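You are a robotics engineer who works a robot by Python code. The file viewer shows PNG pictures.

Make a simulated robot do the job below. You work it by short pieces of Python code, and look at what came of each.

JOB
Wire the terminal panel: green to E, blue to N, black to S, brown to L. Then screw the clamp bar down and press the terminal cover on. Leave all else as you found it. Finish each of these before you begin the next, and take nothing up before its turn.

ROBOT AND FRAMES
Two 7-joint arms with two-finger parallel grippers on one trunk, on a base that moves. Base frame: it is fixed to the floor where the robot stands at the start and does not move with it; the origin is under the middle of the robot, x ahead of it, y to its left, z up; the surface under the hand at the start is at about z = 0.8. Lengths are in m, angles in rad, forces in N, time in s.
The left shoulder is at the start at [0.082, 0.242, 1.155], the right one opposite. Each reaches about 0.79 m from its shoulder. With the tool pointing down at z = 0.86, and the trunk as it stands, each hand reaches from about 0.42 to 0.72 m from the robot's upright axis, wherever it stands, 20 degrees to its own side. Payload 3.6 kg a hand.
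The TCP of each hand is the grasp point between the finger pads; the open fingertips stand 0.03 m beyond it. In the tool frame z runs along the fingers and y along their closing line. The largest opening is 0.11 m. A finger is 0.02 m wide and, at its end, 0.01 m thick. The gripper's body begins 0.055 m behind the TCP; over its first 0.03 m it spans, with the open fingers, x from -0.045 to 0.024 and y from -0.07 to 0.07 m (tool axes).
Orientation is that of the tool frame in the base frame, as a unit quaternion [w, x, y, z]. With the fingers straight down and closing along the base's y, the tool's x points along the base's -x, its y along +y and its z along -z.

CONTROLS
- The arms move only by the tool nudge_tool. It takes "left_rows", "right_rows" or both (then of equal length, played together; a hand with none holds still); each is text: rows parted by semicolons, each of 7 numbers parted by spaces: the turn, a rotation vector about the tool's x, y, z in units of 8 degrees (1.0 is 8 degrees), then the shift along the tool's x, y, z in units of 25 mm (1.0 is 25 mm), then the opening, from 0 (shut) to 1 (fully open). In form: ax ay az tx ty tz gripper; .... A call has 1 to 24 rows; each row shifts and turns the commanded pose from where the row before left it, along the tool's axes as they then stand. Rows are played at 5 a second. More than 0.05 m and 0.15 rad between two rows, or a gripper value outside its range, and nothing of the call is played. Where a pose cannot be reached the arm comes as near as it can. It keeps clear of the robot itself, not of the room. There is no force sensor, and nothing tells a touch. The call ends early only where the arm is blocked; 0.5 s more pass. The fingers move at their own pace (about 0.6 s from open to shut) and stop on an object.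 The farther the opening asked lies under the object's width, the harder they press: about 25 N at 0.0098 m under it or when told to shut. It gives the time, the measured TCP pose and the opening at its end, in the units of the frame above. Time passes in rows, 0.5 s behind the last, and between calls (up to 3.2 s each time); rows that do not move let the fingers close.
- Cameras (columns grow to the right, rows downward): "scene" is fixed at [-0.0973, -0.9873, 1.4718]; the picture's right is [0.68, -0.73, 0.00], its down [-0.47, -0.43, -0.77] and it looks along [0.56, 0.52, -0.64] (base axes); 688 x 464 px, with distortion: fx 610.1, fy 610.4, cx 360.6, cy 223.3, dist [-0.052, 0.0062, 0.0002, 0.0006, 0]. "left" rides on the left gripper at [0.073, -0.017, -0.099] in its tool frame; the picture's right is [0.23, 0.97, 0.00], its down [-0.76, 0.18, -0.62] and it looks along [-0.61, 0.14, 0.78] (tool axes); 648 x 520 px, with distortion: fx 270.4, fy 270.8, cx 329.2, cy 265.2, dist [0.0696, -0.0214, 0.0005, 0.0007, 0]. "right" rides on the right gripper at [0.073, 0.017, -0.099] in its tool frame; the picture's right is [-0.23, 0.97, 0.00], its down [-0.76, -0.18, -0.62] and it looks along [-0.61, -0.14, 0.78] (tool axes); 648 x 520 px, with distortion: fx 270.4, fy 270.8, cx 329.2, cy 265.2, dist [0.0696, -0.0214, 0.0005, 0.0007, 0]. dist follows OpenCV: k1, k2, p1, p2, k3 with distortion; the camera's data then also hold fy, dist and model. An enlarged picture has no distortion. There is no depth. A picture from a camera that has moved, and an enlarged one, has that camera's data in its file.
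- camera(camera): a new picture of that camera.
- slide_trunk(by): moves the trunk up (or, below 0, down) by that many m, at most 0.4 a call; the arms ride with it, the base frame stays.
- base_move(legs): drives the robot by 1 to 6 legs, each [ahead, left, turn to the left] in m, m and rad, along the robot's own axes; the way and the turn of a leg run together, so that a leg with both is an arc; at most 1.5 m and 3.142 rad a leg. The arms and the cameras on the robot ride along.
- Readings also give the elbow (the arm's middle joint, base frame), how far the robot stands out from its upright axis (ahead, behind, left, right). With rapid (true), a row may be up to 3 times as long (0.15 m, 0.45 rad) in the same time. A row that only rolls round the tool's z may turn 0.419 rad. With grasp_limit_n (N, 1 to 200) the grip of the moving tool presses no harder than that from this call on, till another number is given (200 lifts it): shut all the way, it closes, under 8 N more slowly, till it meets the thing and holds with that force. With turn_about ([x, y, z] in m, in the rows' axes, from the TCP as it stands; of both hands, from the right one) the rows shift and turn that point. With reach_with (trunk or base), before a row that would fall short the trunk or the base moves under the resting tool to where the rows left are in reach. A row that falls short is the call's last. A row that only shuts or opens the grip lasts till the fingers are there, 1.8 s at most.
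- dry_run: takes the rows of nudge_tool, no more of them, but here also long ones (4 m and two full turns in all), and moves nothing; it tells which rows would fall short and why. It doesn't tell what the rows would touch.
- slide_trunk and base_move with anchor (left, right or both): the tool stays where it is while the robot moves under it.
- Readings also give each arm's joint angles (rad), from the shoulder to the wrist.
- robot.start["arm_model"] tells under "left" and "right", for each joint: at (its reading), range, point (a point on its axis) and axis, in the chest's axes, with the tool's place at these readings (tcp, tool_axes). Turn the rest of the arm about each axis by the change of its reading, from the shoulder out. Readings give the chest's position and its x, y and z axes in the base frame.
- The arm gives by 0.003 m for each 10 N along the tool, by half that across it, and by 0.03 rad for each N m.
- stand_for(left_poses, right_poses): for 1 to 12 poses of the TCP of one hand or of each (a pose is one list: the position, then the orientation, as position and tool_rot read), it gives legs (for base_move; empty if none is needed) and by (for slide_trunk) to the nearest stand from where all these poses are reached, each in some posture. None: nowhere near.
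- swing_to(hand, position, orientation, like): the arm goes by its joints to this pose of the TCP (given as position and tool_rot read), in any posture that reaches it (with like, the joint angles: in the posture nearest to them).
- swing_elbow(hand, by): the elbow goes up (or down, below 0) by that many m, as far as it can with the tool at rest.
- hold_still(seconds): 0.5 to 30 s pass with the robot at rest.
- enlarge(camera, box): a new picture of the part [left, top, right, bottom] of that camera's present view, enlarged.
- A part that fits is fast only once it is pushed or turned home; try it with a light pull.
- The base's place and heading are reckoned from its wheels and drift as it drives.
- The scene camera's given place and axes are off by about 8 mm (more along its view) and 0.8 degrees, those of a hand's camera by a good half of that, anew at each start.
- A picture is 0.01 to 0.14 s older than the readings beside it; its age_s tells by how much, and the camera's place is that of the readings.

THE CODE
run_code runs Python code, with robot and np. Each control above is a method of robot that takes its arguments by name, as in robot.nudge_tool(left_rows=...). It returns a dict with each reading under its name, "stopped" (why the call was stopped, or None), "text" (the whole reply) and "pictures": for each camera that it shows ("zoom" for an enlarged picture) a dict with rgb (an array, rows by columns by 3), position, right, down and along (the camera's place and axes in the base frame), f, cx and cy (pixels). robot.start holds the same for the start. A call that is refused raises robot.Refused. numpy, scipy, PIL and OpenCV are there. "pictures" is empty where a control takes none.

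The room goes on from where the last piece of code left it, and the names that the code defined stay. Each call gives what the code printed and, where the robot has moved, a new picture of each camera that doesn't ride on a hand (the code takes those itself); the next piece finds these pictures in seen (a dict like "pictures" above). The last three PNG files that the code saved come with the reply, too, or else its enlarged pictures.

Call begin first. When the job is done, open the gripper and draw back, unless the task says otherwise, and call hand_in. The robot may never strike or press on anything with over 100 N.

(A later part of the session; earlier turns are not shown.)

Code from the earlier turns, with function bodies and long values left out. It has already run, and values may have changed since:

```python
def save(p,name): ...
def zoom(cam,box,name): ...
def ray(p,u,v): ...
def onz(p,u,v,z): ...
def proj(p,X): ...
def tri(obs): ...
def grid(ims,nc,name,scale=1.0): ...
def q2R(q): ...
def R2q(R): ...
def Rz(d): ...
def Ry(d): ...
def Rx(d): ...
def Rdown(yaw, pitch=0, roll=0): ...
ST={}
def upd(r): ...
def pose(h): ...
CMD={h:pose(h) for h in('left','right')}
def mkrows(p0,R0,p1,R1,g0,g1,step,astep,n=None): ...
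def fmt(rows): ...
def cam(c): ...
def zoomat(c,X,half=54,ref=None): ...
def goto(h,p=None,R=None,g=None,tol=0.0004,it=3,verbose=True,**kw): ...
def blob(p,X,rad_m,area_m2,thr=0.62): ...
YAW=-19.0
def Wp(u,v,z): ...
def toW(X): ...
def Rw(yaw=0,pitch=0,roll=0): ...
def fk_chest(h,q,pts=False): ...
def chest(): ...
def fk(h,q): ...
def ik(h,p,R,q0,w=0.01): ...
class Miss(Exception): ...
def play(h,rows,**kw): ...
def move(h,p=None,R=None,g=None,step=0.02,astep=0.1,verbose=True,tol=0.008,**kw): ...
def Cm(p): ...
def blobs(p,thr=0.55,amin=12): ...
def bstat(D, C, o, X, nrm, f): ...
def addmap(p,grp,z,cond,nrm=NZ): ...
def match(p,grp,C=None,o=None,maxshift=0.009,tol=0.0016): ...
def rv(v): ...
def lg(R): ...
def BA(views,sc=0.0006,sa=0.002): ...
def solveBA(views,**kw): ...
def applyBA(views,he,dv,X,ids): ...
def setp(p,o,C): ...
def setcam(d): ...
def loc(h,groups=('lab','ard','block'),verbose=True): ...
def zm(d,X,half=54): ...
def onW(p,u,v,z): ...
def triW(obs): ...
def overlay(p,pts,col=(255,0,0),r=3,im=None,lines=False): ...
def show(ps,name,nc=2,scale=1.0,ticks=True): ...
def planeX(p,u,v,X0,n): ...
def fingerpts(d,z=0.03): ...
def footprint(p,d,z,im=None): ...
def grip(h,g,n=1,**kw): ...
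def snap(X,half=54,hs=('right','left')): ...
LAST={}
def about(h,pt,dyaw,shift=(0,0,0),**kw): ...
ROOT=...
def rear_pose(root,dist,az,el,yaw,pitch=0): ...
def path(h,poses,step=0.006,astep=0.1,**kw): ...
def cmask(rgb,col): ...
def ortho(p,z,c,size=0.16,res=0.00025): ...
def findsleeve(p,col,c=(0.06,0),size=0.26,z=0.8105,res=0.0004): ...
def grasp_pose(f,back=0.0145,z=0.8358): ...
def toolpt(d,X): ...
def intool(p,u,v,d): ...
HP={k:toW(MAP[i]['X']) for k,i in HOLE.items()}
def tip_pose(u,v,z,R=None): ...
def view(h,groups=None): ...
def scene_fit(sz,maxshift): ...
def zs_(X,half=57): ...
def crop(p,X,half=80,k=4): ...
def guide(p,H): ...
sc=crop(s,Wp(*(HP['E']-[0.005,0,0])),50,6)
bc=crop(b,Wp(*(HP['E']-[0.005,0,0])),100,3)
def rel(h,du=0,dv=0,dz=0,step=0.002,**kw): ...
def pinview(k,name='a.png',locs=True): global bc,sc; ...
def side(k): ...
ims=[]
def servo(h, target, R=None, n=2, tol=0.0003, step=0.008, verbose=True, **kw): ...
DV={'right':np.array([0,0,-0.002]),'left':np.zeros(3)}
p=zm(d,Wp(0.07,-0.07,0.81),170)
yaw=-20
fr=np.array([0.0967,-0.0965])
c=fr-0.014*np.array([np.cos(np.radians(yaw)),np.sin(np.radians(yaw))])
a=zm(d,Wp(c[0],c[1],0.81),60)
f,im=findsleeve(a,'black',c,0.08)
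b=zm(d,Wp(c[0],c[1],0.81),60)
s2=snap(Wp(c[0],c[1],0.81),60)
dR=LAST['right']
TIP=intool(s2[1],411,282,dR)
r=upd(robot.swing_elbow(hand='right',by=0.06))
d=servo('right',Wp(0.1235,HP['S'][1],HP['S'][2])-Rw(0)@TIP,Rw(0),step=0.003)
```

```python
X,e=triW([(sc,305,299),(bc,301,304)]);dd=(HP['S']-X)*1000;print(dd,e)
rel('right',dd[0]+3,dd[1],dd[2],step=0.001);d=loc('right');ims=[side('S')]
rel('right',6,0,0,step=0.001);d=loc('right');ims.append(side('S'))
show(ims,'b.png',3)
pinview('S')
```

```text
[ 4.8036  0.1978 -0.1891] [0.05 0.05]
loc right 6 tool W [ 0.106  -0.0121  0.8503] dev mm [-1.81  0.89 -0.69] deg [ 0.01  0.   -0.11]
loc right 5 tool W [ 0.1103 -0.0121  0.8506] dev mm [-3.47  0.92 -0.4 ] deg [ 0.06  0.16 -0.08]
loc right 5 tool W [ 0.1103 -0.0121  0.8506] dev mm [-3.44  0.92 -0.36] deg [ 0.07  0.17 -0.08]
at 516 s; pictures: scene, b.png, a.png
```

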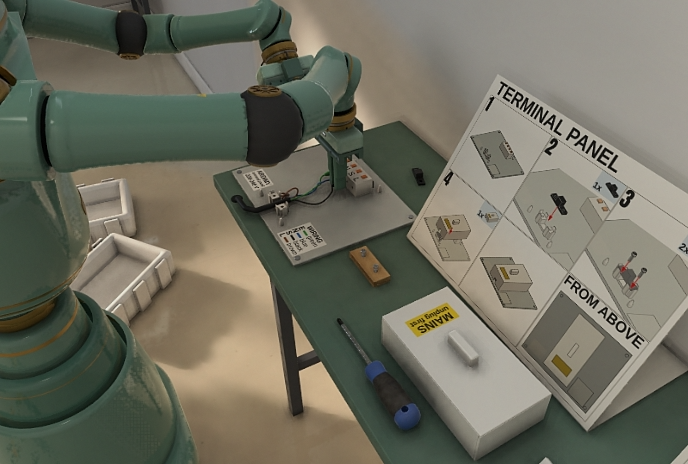

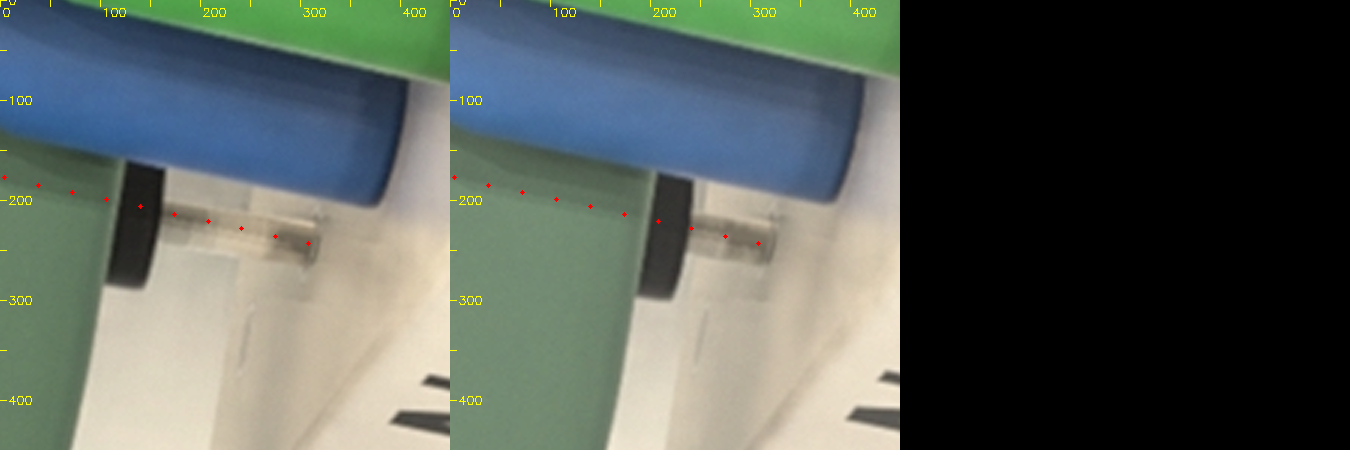

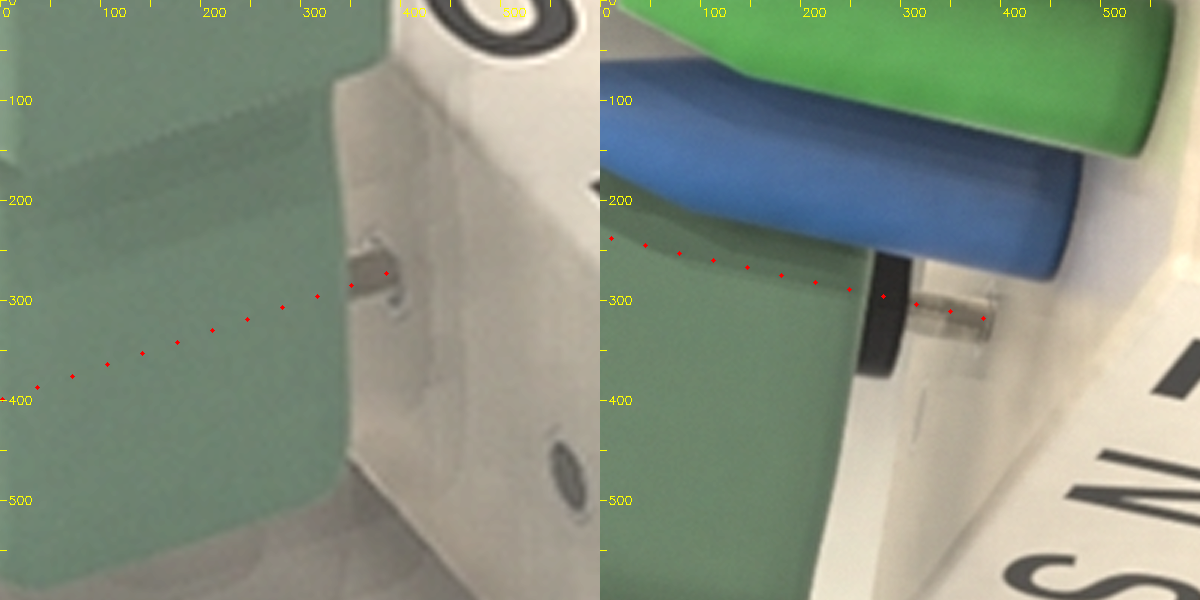

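```python
ims=[]
for du in (5,2,-4,-1.7,5,-3):
    rel('right',du,0,0,step=0.001);d=loc('right');ims.append(side('S'))
grip('right',0.10,2)
rel('right',-2,0,0);rel('right',0,0,40,step=0.008)
ims.append(side('S'))
show(ims,'a.png',4,0.8)
move('right',Wp(0.06,0.0,0.89),Rw(0),g=0.8)
d=loc('right');a=zm(d,Wp(0.11,0.0,0.82),70);a2=zm(d,Wp(0.018,0.008,0.82),54)
move('left',Wp(0.03,0.15,0.875),Rw(-90,52))
dl=loc('left');b=zm(dl,Wp(0.018,0.008,0.82),54);s=zs_(Wp(0.018,0.008,0.82));s=crop(s,Wp(0.018,0.008,0.82),100,3)
show([a,a2,b,s],'b.png')
```

```text
loc right 6 tool W [ 0.1149 -0.0121  0.8506] dev mm [-3.88  0.9  -0.39] deg [ 0.11  0.22 -0.04]
loc right 6 tool W [ 0.1157 -0.012   0.8497] dev mm [-5.08  1.01 -1.29] deg [-0.08  0.5  -0.05]
loc right 6 tool W [ 0.1156 -0.012   0.8503] dev mm [-1.22  0.95 -0.66] deg [ 0.06  0.03 -0.03]
loc right 6 tool W [ 0.1155 -0.012   0.8499] dev mm [ 0.4   0.95 -1.11] deg [ 0.05 -0.17 -0.08]
loc right 6 tool W [ 0.1156 -0.012   0.8495] dev mm [-4.49  1.02 -1.48] deg [-0.13  0.24 -0.  ]
loc right 6 tool W [ 0.1156 -0.012   0.8502] dev mm [-1.48  0.96 -0.81] deg [ 0.04 -0.03 -0.1 ]
open 0.011
right W [ 0.0587 -0.0012  0.8883] err mm [-1.3 -1.2 -1.7] rot [-0.08 -0.24 -0.11] open 0.0876 t 529.6
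loc right 30 tool W [ 0.0591 -0.0004  0.8894] dev mm [-0.88 -0.4  -0.55] deg [-0.07 -0.23 -0.09]
left W [0.0308 0.1494 0.8747] err mm [ 0.8 -0.6 -0.3] rot [ 0.06 -0.09  0.03] open 0.1098 t 531.5
loc left 13 tool W [0.0304 0.1487 0.8744] dev mm [ 0.37 -1.27 -0.56] deg [ 0.13 -0.05  0.07]
at 532 s; pictures: scene, a.png, b.png
```

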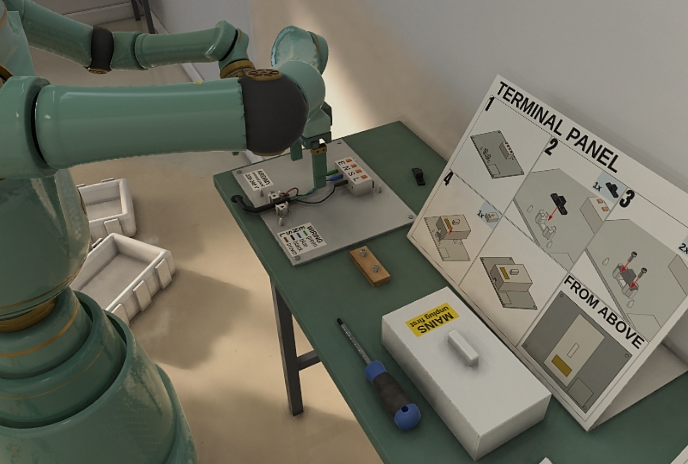

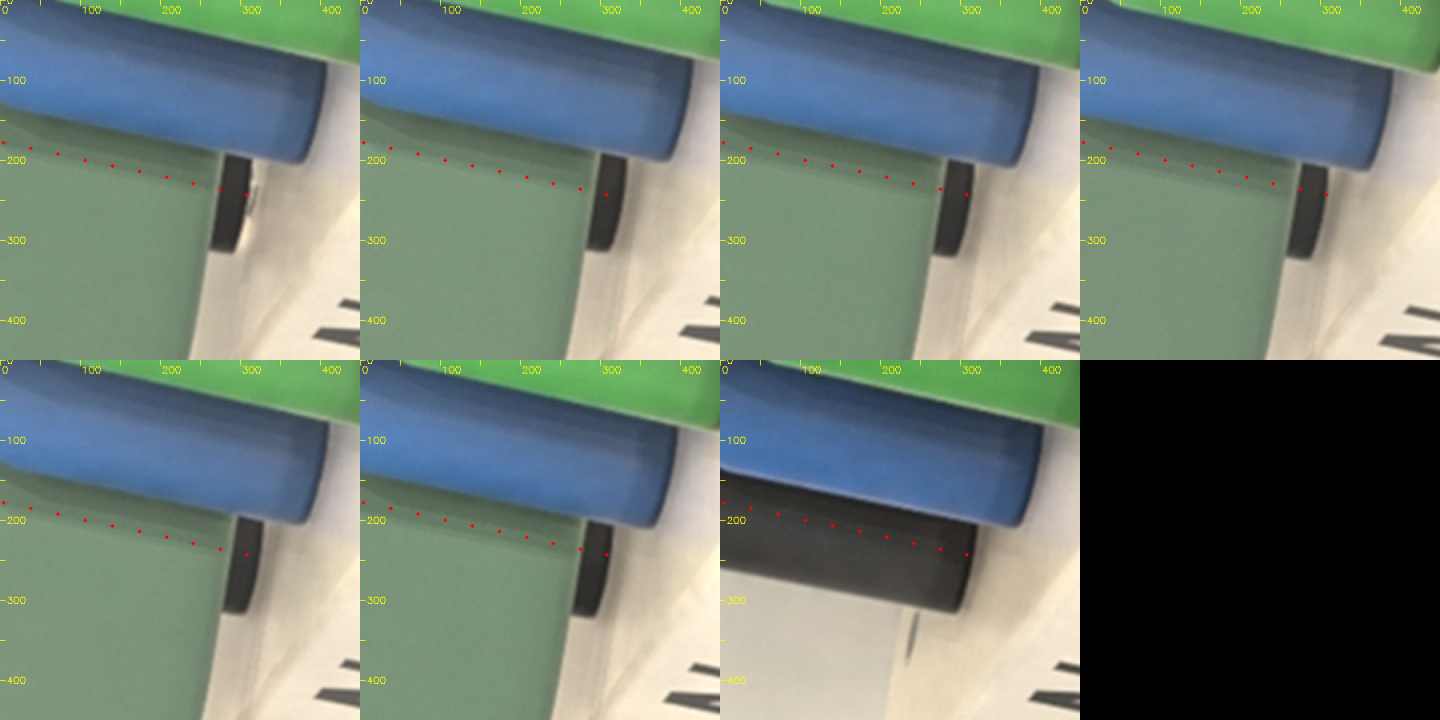

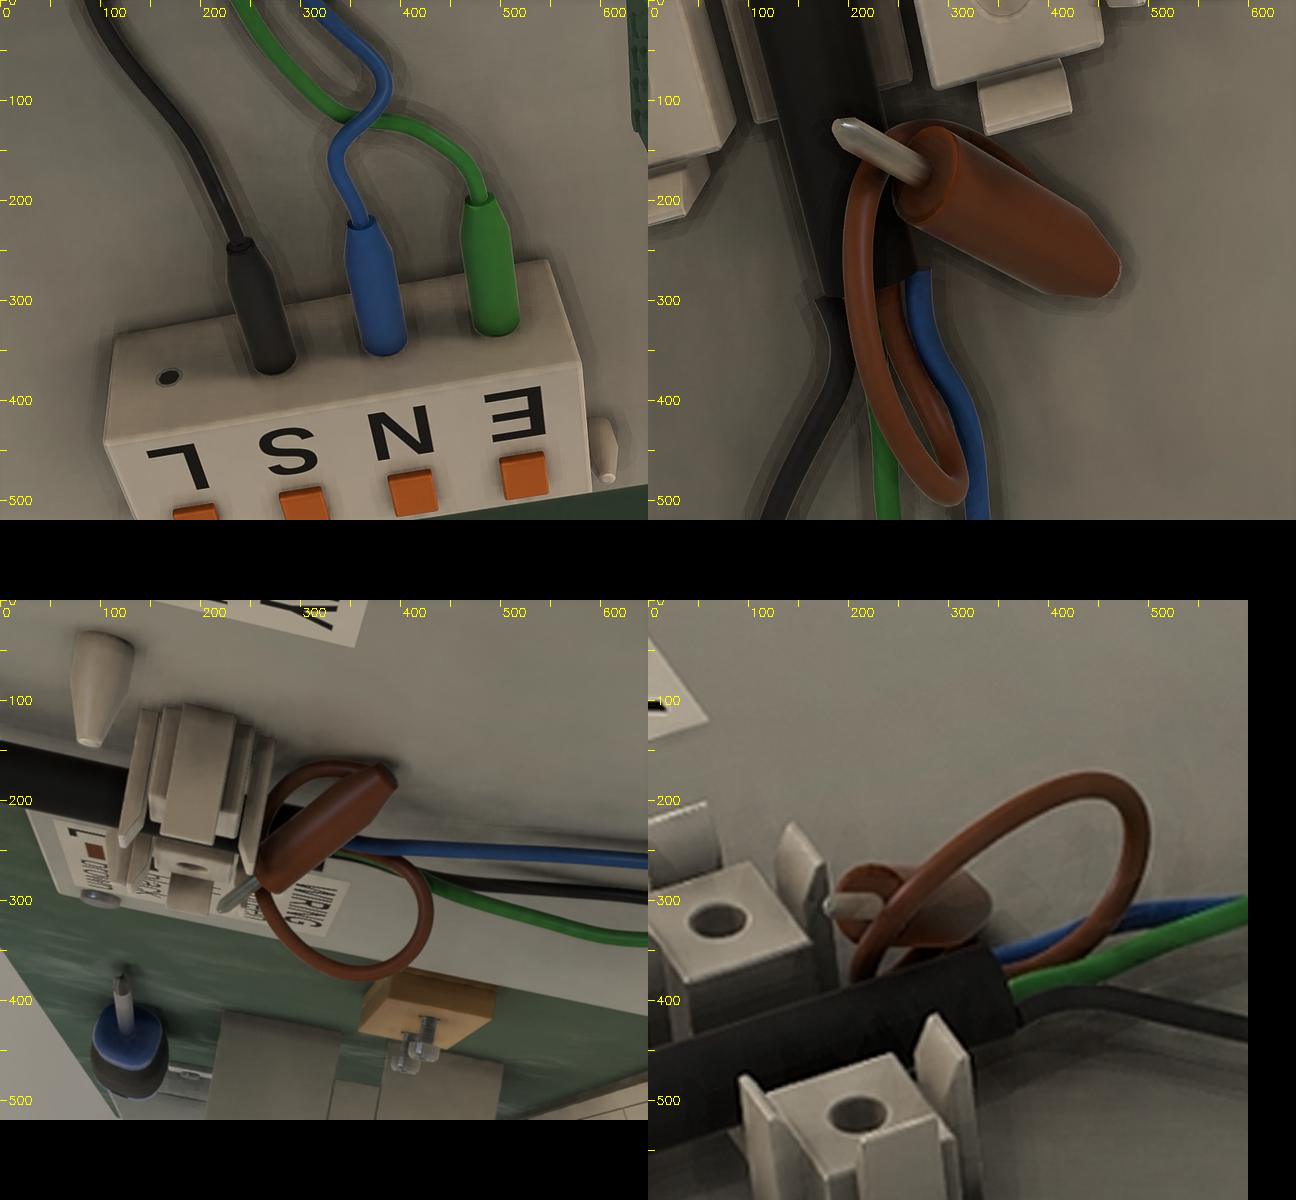

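```python
for n,u1,u2 in [('rear',(458,281),(386,176)),('front',(278,173),(269,279)),('tip',(186,122),(221,309)),('blue root',(270,271),(336,247))]:
    print(n,*triW([(a2,*u1),(b,*u2)]))
for n,u,z in [('tab',(338,134),0.8265),('tab',(424,111),0.8265),('wire',(345,138),0.810),('wire',(378,170),0.808),('blue',(305,390),0.814),('blue',(285,350),0.815)]: print(n,onW(a2,*u,z))
move('left',Wp(0.03,0.23,0.89),Rw(-90,48))
move('right',Wp(0.05,0.03,0.92),Rw(100),g=0.11)
move('right',Wp(0.03,0.028,0.88),Rw(223.5,10))
print(ST['right_joint angles'])
d=loc('right');a=zm(d,Wp(0.018,0.012,0.815),54)
show([d['raw'],a],'a.png')
```

```text
rear [0.0254 0.0206 0.8084] [0.57 0.57]
front [0.0097 0.0058 0.8244] [0.4 0.4]
tip [ 0.0031 -0.0007  0.8296] [0.25 0.25]
blue root [0.0195 0.0025 0.8162] [0.58 0.58]
tab [0.0073 0.0118 0.8265]
tab [0.0073 0.0195 0.8265]
wire [0.0104 0.0121 0.81  ]
wire [0.0142 0.0146 0.808 ]
blue [0.0312 0.0031 0.814 ]
blue [0.0266 0.0021 0.815 ]
left W [0.0308 0.2307 0.8911] err mm [0.8 0.7 1.1] rot [-0.02 -0.25  0.04] open 0.1098 t 536.5
right W [0.0489 0.0291 0.9185] err mm [-1.1 -0.9 -1.5] rot [ 0.16  0.04 -0.08] open 0.0123 t 540.6
right W [0.0292 0.0273 0.8799] err mm [-0.8 -0.7 -0.1] rot [-0.04  0.23  0.3 ] open 0.0123 t 545.5
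[1.339, 0.255, -1.278, 1.454, 2.107, -2.367, -1.89]
loc right 31 tool W [0.0288 0.0262 0.8801] dev mm [-1.2  -1.83  0.14] deg [0.03 0.2  0.23]
at 546 s; pictures: scene, a.png
```

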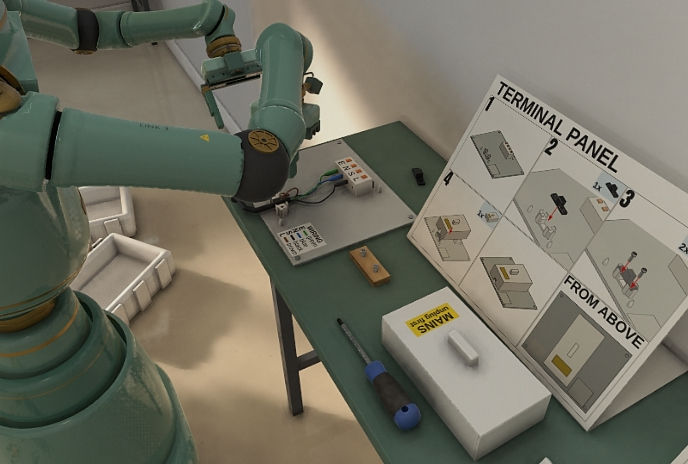

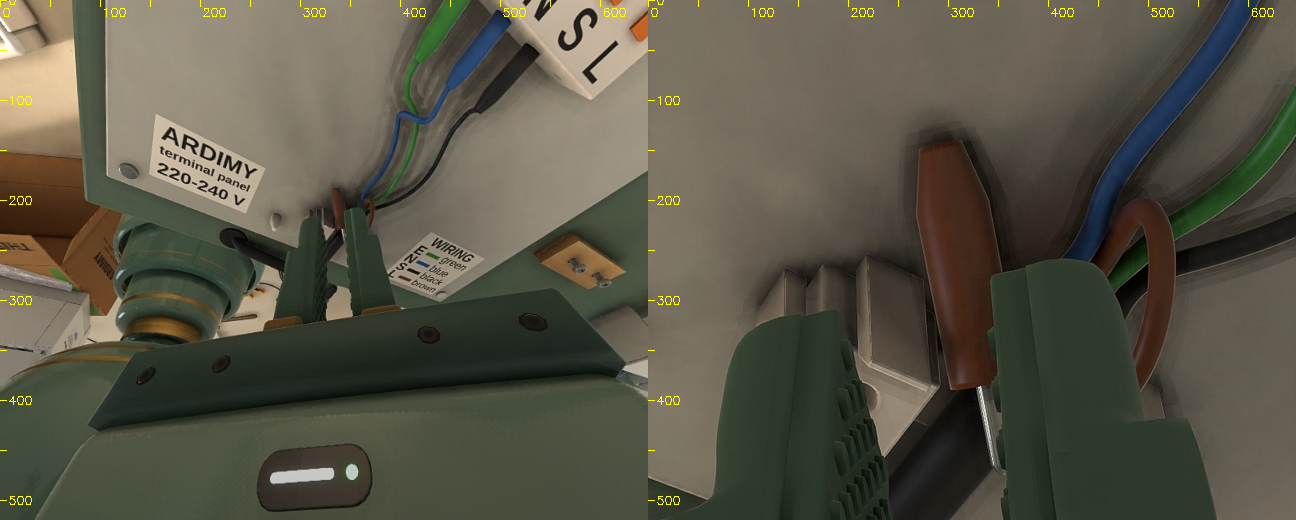

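```python
for n,u1,u2 in [('rear',(458,281),(293,143)),('tip',(186,122),(347,472))]:
    print(n,*triW([(a2,*u1),(a,*u2)]))
Br=triW([(a2,458,281),(a,293,143)])[0];Bt=triW([(a2,186,122),(a,347,472)])[0]
hdir=(Bt-Br)*[1,1,0];hdir/=np.linalg.norm(hdir);yawb=np.degrees(np.arctan2(hdir[1],hdir[0]))%360;print(yawb)
Rg=Rw(yawb,10)
corner=Br+hdir*0.0100;corner[2]=0.8112
gp=Wp(*corner)-Rg@np.array([-0.01,0,0.03])
DV['right']=d['dev'].copy()
d=servo('right',gp-Rg[:,2]*0.018,Rg);a=zm(d,Wp(0.018,0.012,0.815),54)
d=servo('right',gp-Rg[:,2]*0.006,Rg,step=0.004);b=zm(d,Wp(0.018,0.012,0.815),54)
dl=loc('left');c=zm(dl,Wp(0.018,0.012,0.815),54)
show([a,b,c],'a.png',3)
```

```text
rear [0.0257 0.0207 0.809 ] [0.14 0.14]
tip [ 0.0025 -0.0002  0.8298] [0.58 0.58]
221.88312663907908
servo right 29 [0.0323 0.0264 0.8563] err [ 0.48  0.3  -0.39] dev [-1.8 -1.5  1. ] deg [-0.19 -0.    0.27]
servo right 24 [0.0303 0.0251 0.8446] err [ 0.05  0.39 -0.28] dev [-1.7 -1.4  1.1] deg [-0.18  0.02  0.28]
loc left 13 tool W [0.0308 0.2282 0.8902] dev mm [ 0.76 -1.83  0.2 ] deg [ 0.04 -0.13  0.04]
at 554 s; pictures: scene, a.png
```

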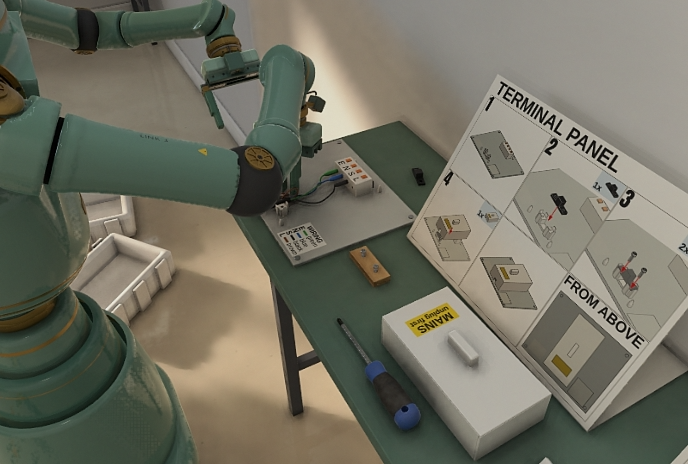

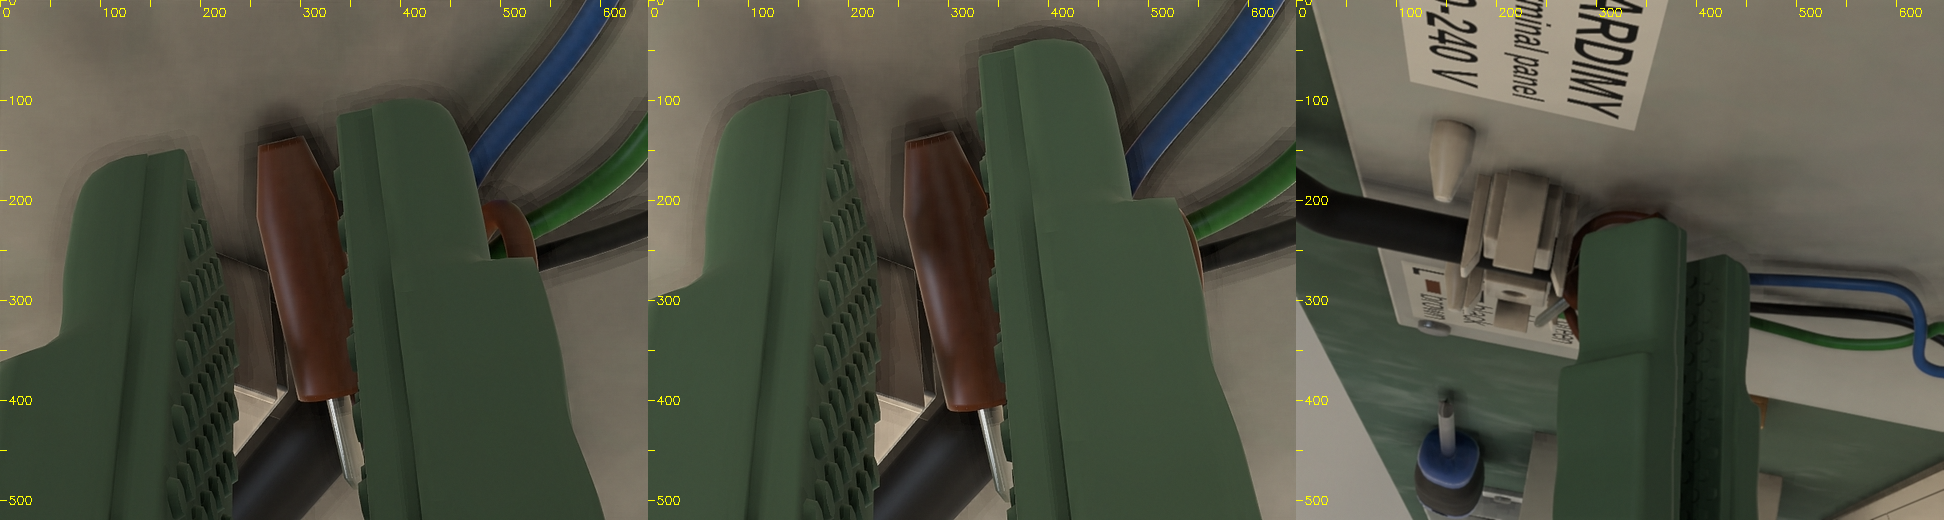

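```python
move('right',CMD['right'][0]+Rg[:,1]*0.001+Rg[:,2]*0.0055,step=0.002)
s1=snap(Wp(0.018,0.012,0.815),54)
grip('right',0.0,3)
s2=snap(Wp(0.018,0.012,0.815),54)
show(s1+s2,'a.png')
```

```text
right W [0.0298 0.0246 0.8382] err mm [-2.1 -0.7  0.1] rot [-0.25  0.07  0.18] open 0.0123 t 557.8
loc right 23 tool W [0.0298 0.0234 0.8393] dev mm [-2.14 -1.75  1.15] deg [-0.27  0.05  0.22]
open 0.0071
loc right 22 tool W [0.0307 0.0234 0.8388] dev mm [-1.26 -1.8   0.66] deg [-0.13  0.01  0.21]
at 559 s; pictures: scene, a.png
```

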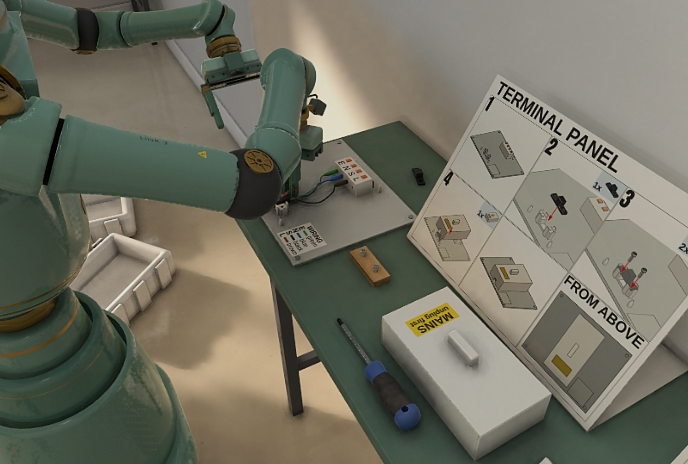

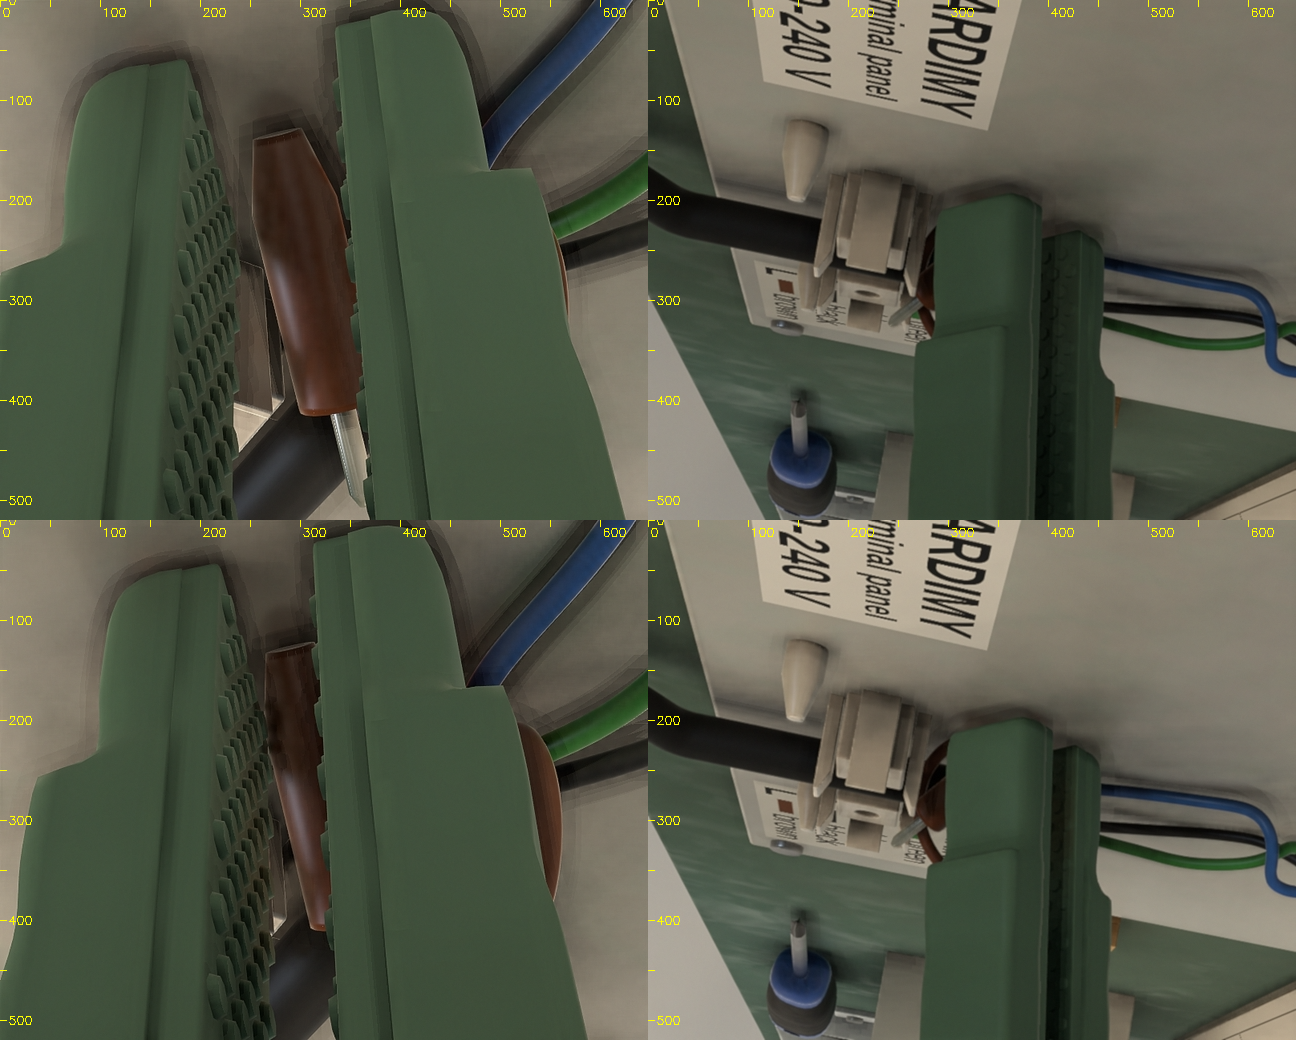

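```python
dR=LAST['right'];REAR=toolpt(dR,Wp(*Br));print(REAR)
rel('right',12,14,6,step=0.003)
s1=snap(Wp(0.025,0.02,0.82),80)
rel('right',0,20,12,step=0.003)
s2=snap(Wp(0.025,0.025,0.82),80)
show(s1+s2,'a.png')
```

```text
[-0.0002 -0.0013  0.0302]
loc right 20 tool W [0.0422 0.0378 0.8446] dev mm [-1.71 -1.44  0.51] deg [-0.1  -0.01  0.22]
loc right 22 tool W [0.0429 0.0569 0.8569] dev mm [-1.04 -2.32  0.78] deg [-0.12 -0.02  0.19]
at 563 s; pictures: scene, a.png
```

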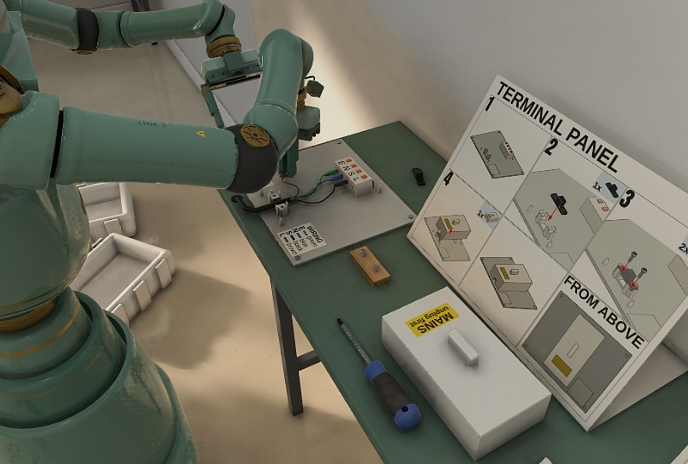

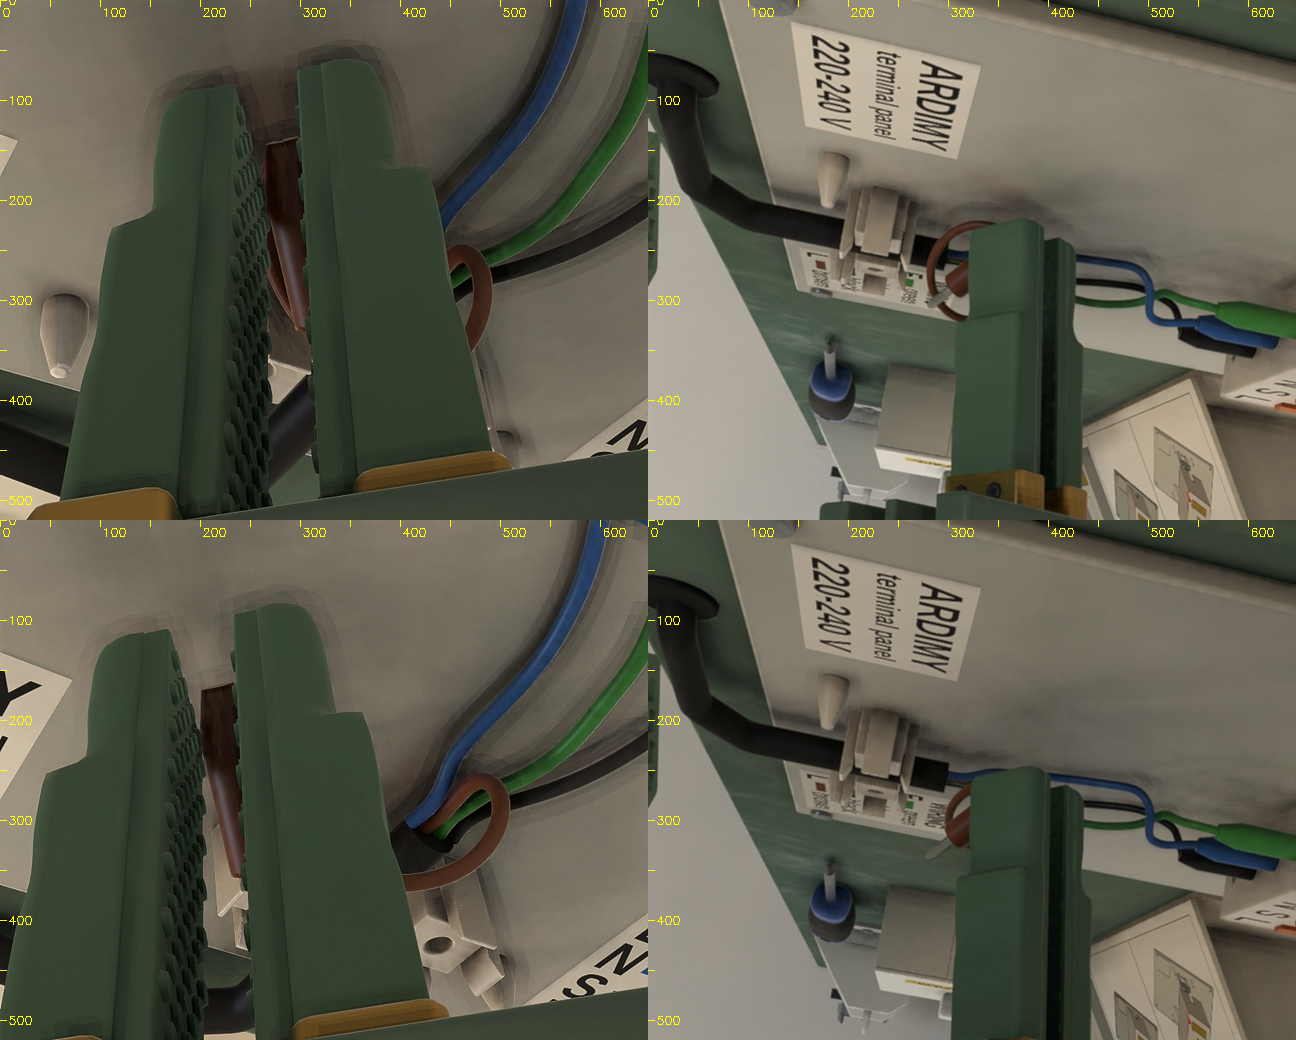

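```python
REAR=np.array([0,0,0.030])
p,R=CMD['right'];rr=toW(p+R@REAR)-toW(ROOT['brown']);print(rr,np.linalg.norm(rr))
move('left',Wp(0.05,0.26,0.90),Rw(-90,48))
path('right',[rear_pose(ROOT['brown'],0.070,65,30,222,5),rear_pose(ROOT['brown'],0.074,62,33,180,0),rear_pose(ROOT['brown'],0.076,60,33,140,-5)],step=0.005)
s1=snap(Wp(0.04,0.04,0.835),90)
path('right',[rear_pose(ROOT['brown'],0.080,57,33,100,-8),rear_pose(ROOT['brown'],0.082,55,33,55,-10)],step=0.005)
s2=snap(Wp(0.04,0.04,0.835),90)
show(s1+s2,'a.png')
```

```text
[0.0211 0.0557 0.0106] 0.06050130212603817
left W [0.0519 0.2577 0.8993] err mm [ 1.9 -2.3 -0.7] rot [-0.1  -0.19  0.01] open 0.1098 t 563.8
loc right 11 tool W [0.0467 0.0566 0.8875] dev mm [-2.18 -0.24  0.22] deg [-0.1   0.08 -0.22]
loc right 18 tool W [0.0596 0.058  0.8881] dev mm [-1.87 -2.61 -2.08] deg [-0.46  0.34 -0.36]
at 572 s; pictures: scene, a.png
```

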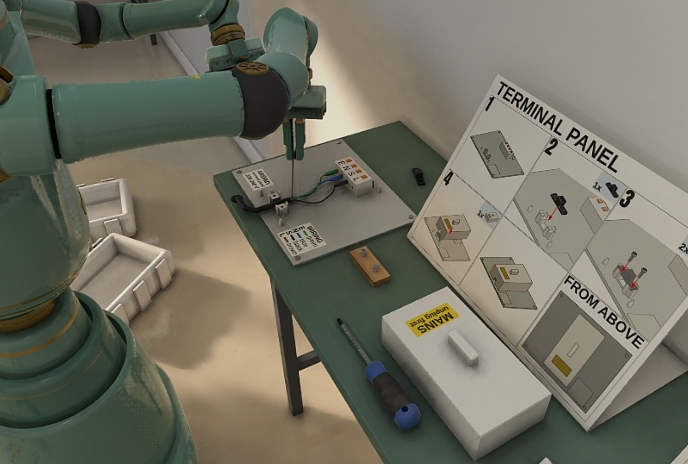

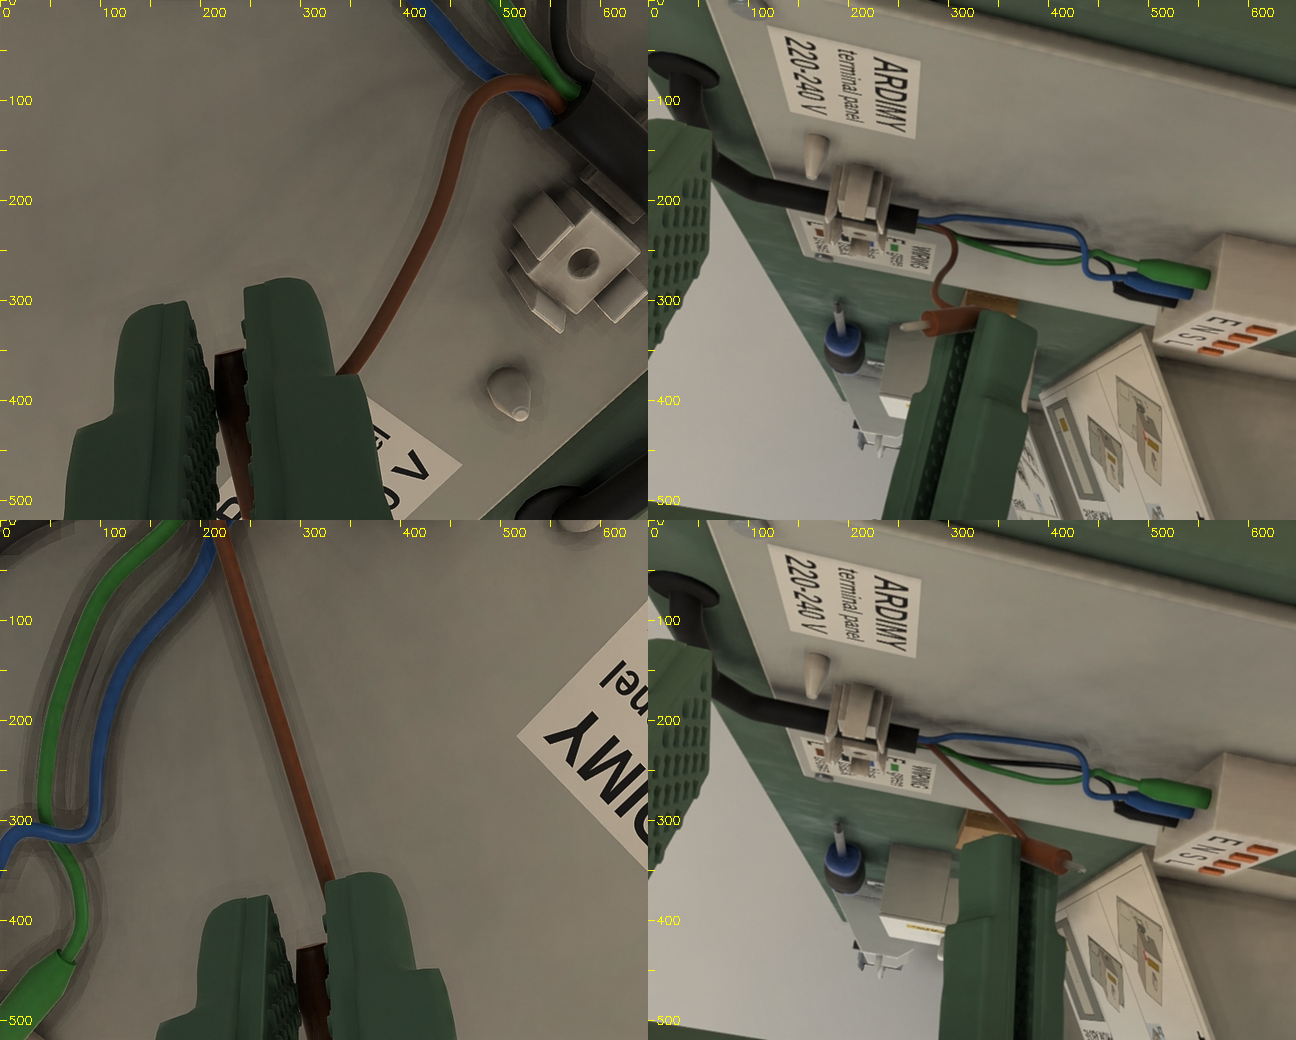

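```python
path('right',[rear_pose(ROOT['brown'],0.070,55,33,55,-10)],step=0.005)
move('left',Wp(0.075,0.19,0.88),Rw(-90,65))
p,R=CMD['right'];X=p+R@REAR
s1=snap(X,54)
s=crop(zs_(X),X,100,3)
show(s1+[s],'a.png',3)
```

```text
left W [0.0763 0.191  0.8787] err mm [ 1.3  1.  -1.3] rot [-0.01 -0.29  0.07] open 0.1098 t 574.5
loc right 18 tool W [0.0541 0.0525 0.8837] dev mm [-1.55  0.12  0.03] deg [ 0.12  0.11 -0.16]
at 574 s; pictures: scene, a.png
```

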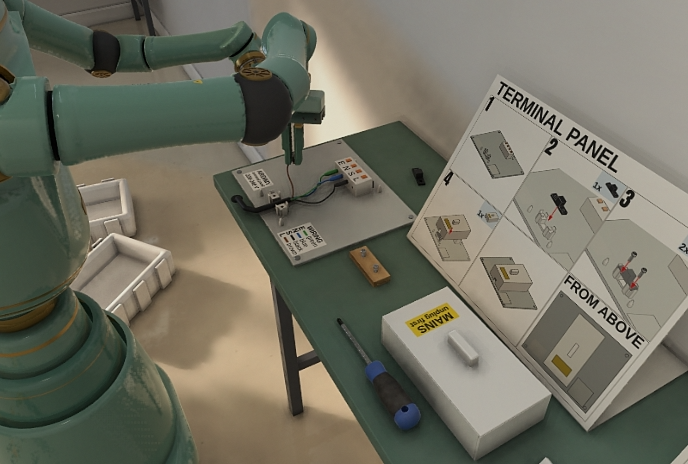

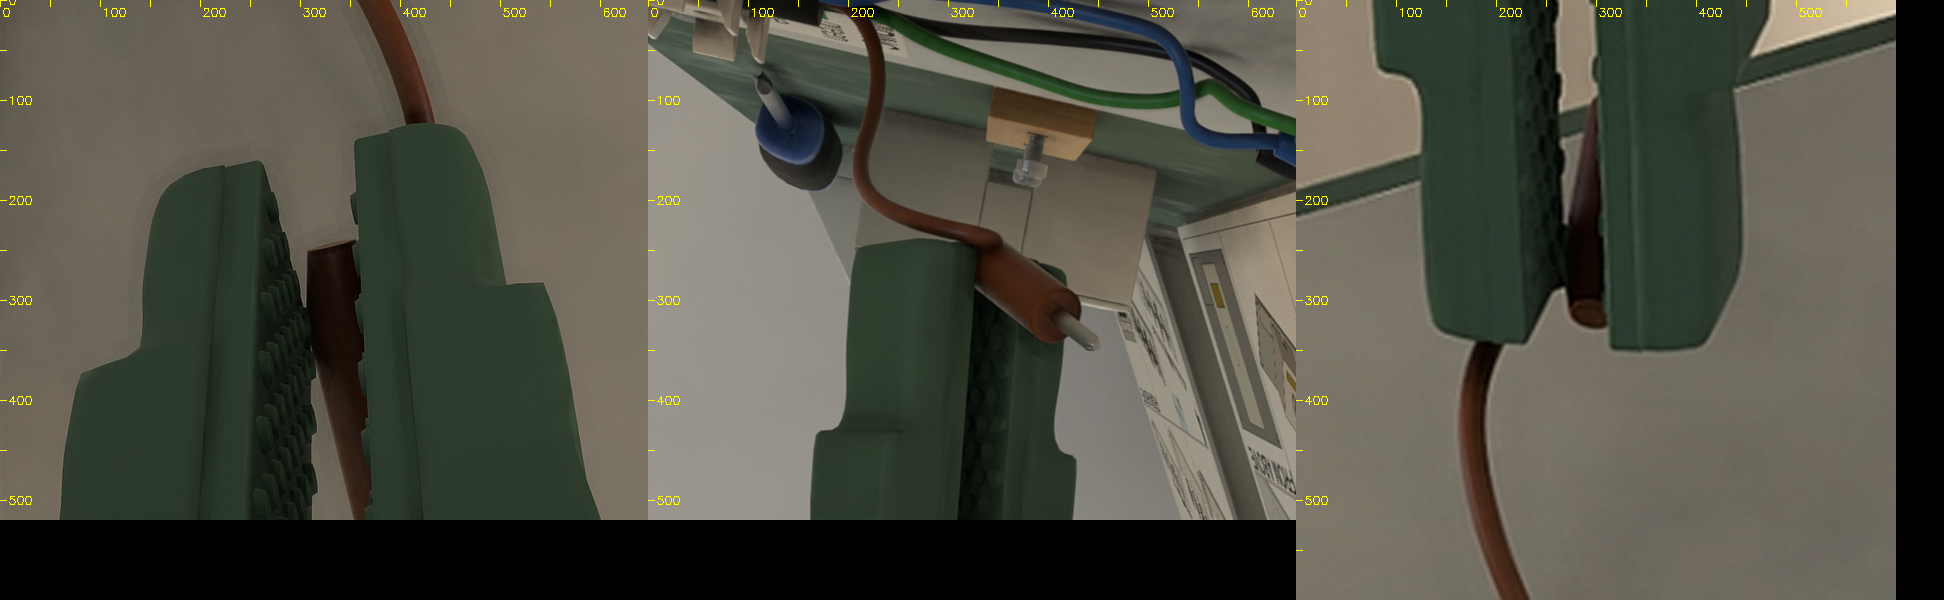

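```python
move('left',Wp(0.06,0.29,0.90),Rw(-90,50))
pa=rear_pose(ROOT['brown'],0.074,55,15,55,-24)
pb=rear_pose(ROOT['brown'],0.076,55,-1.5,55,-24)
rows=mkrows(*CMD['right'],*pa,0,0,0.01,0.1)+mkrows(*pa,*pb,0,0,0.01,0.1);print(robot.dry_run(right_rows=fmt(rows))['text'])
path('right',[pa,pb],step=0.005)
X=pb[0]+pb[1]@REAR
s1=snap(X,70)
grip('right',0.25,2)
s2=snap(X,70)
show(s1+s2,'a.png')
```

```text
left W [0.0598 0.2879 0.9006] err mm [-0.2 -2.1  0.6] rot [-0.1  -0.09  0.17] open 0.1098 t 576.0
every row is in reach
loc right 18 tool W [0.0676 0.0721 0.8416] dev mm [-2.02 -0.11  0.21] deg [-0.08 -0.1   0.14]
open 0.0281
loc right 18 tool W [0.0677 0.073  0.8415] dev mm [-1.89  0.76  0.09] deg [-0.08 -0.1  -0.15]
at 580 s; pictures: scene, a.png
```

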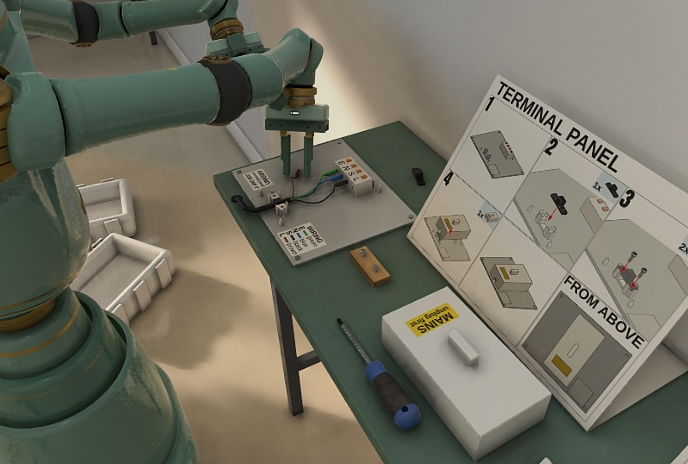

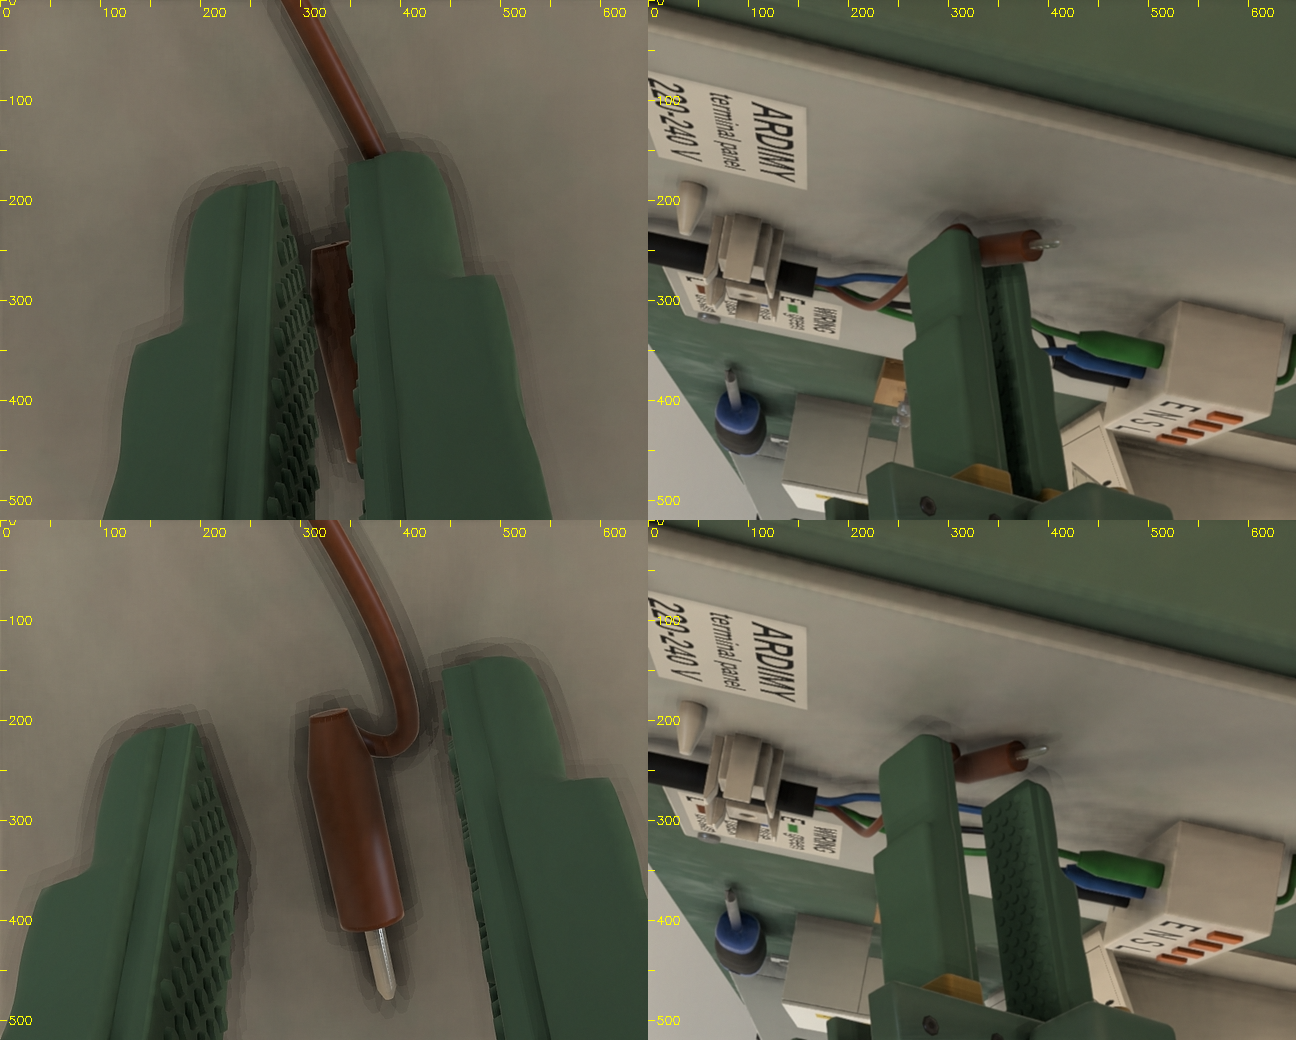

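```python
p,R=CMD['right']
move('right',p+[0,0,0.015],step=0.006)
move('right',Wp(0.075,0.075,0.856),Rw(55),g=0.2)
d=loc('right');DV['right']=d['dev'].copy()
a=zm(d,Wp(0.07,0.07,0.81),70);f,im=findsleeve(a,'brown',(0.07,0.07),0.1);print(f)
upd(robot.hold_still(seconds=1))
b=zm(d,Wp(0.07,0.07,0.81),70);f,im=findsleeve(b,'brown',(0.07,0.07),0.1);print(f)
show([a,b,im],'a.png',3)
```

```text
right W [0.0688 0.0726 0.8557] err mm [-0.7  0.3 -0.7] rot [-0.12 -0.22 -0.11] open 0.0281 t 584.0
right W [0.0736 0.0757 0.8568] err mm [-1.4  0.7  0.8] rot [-0.16  0.02 -0.11] open 0.022 t 585.4
loc right 18 tool W [0.0736 0.0758 0.8561] dev mm [-1.39  0.79  0.08] deg [-0.09 -0.08 -0.07]
None
None
at 587 s; pictures: scene, a.png
```

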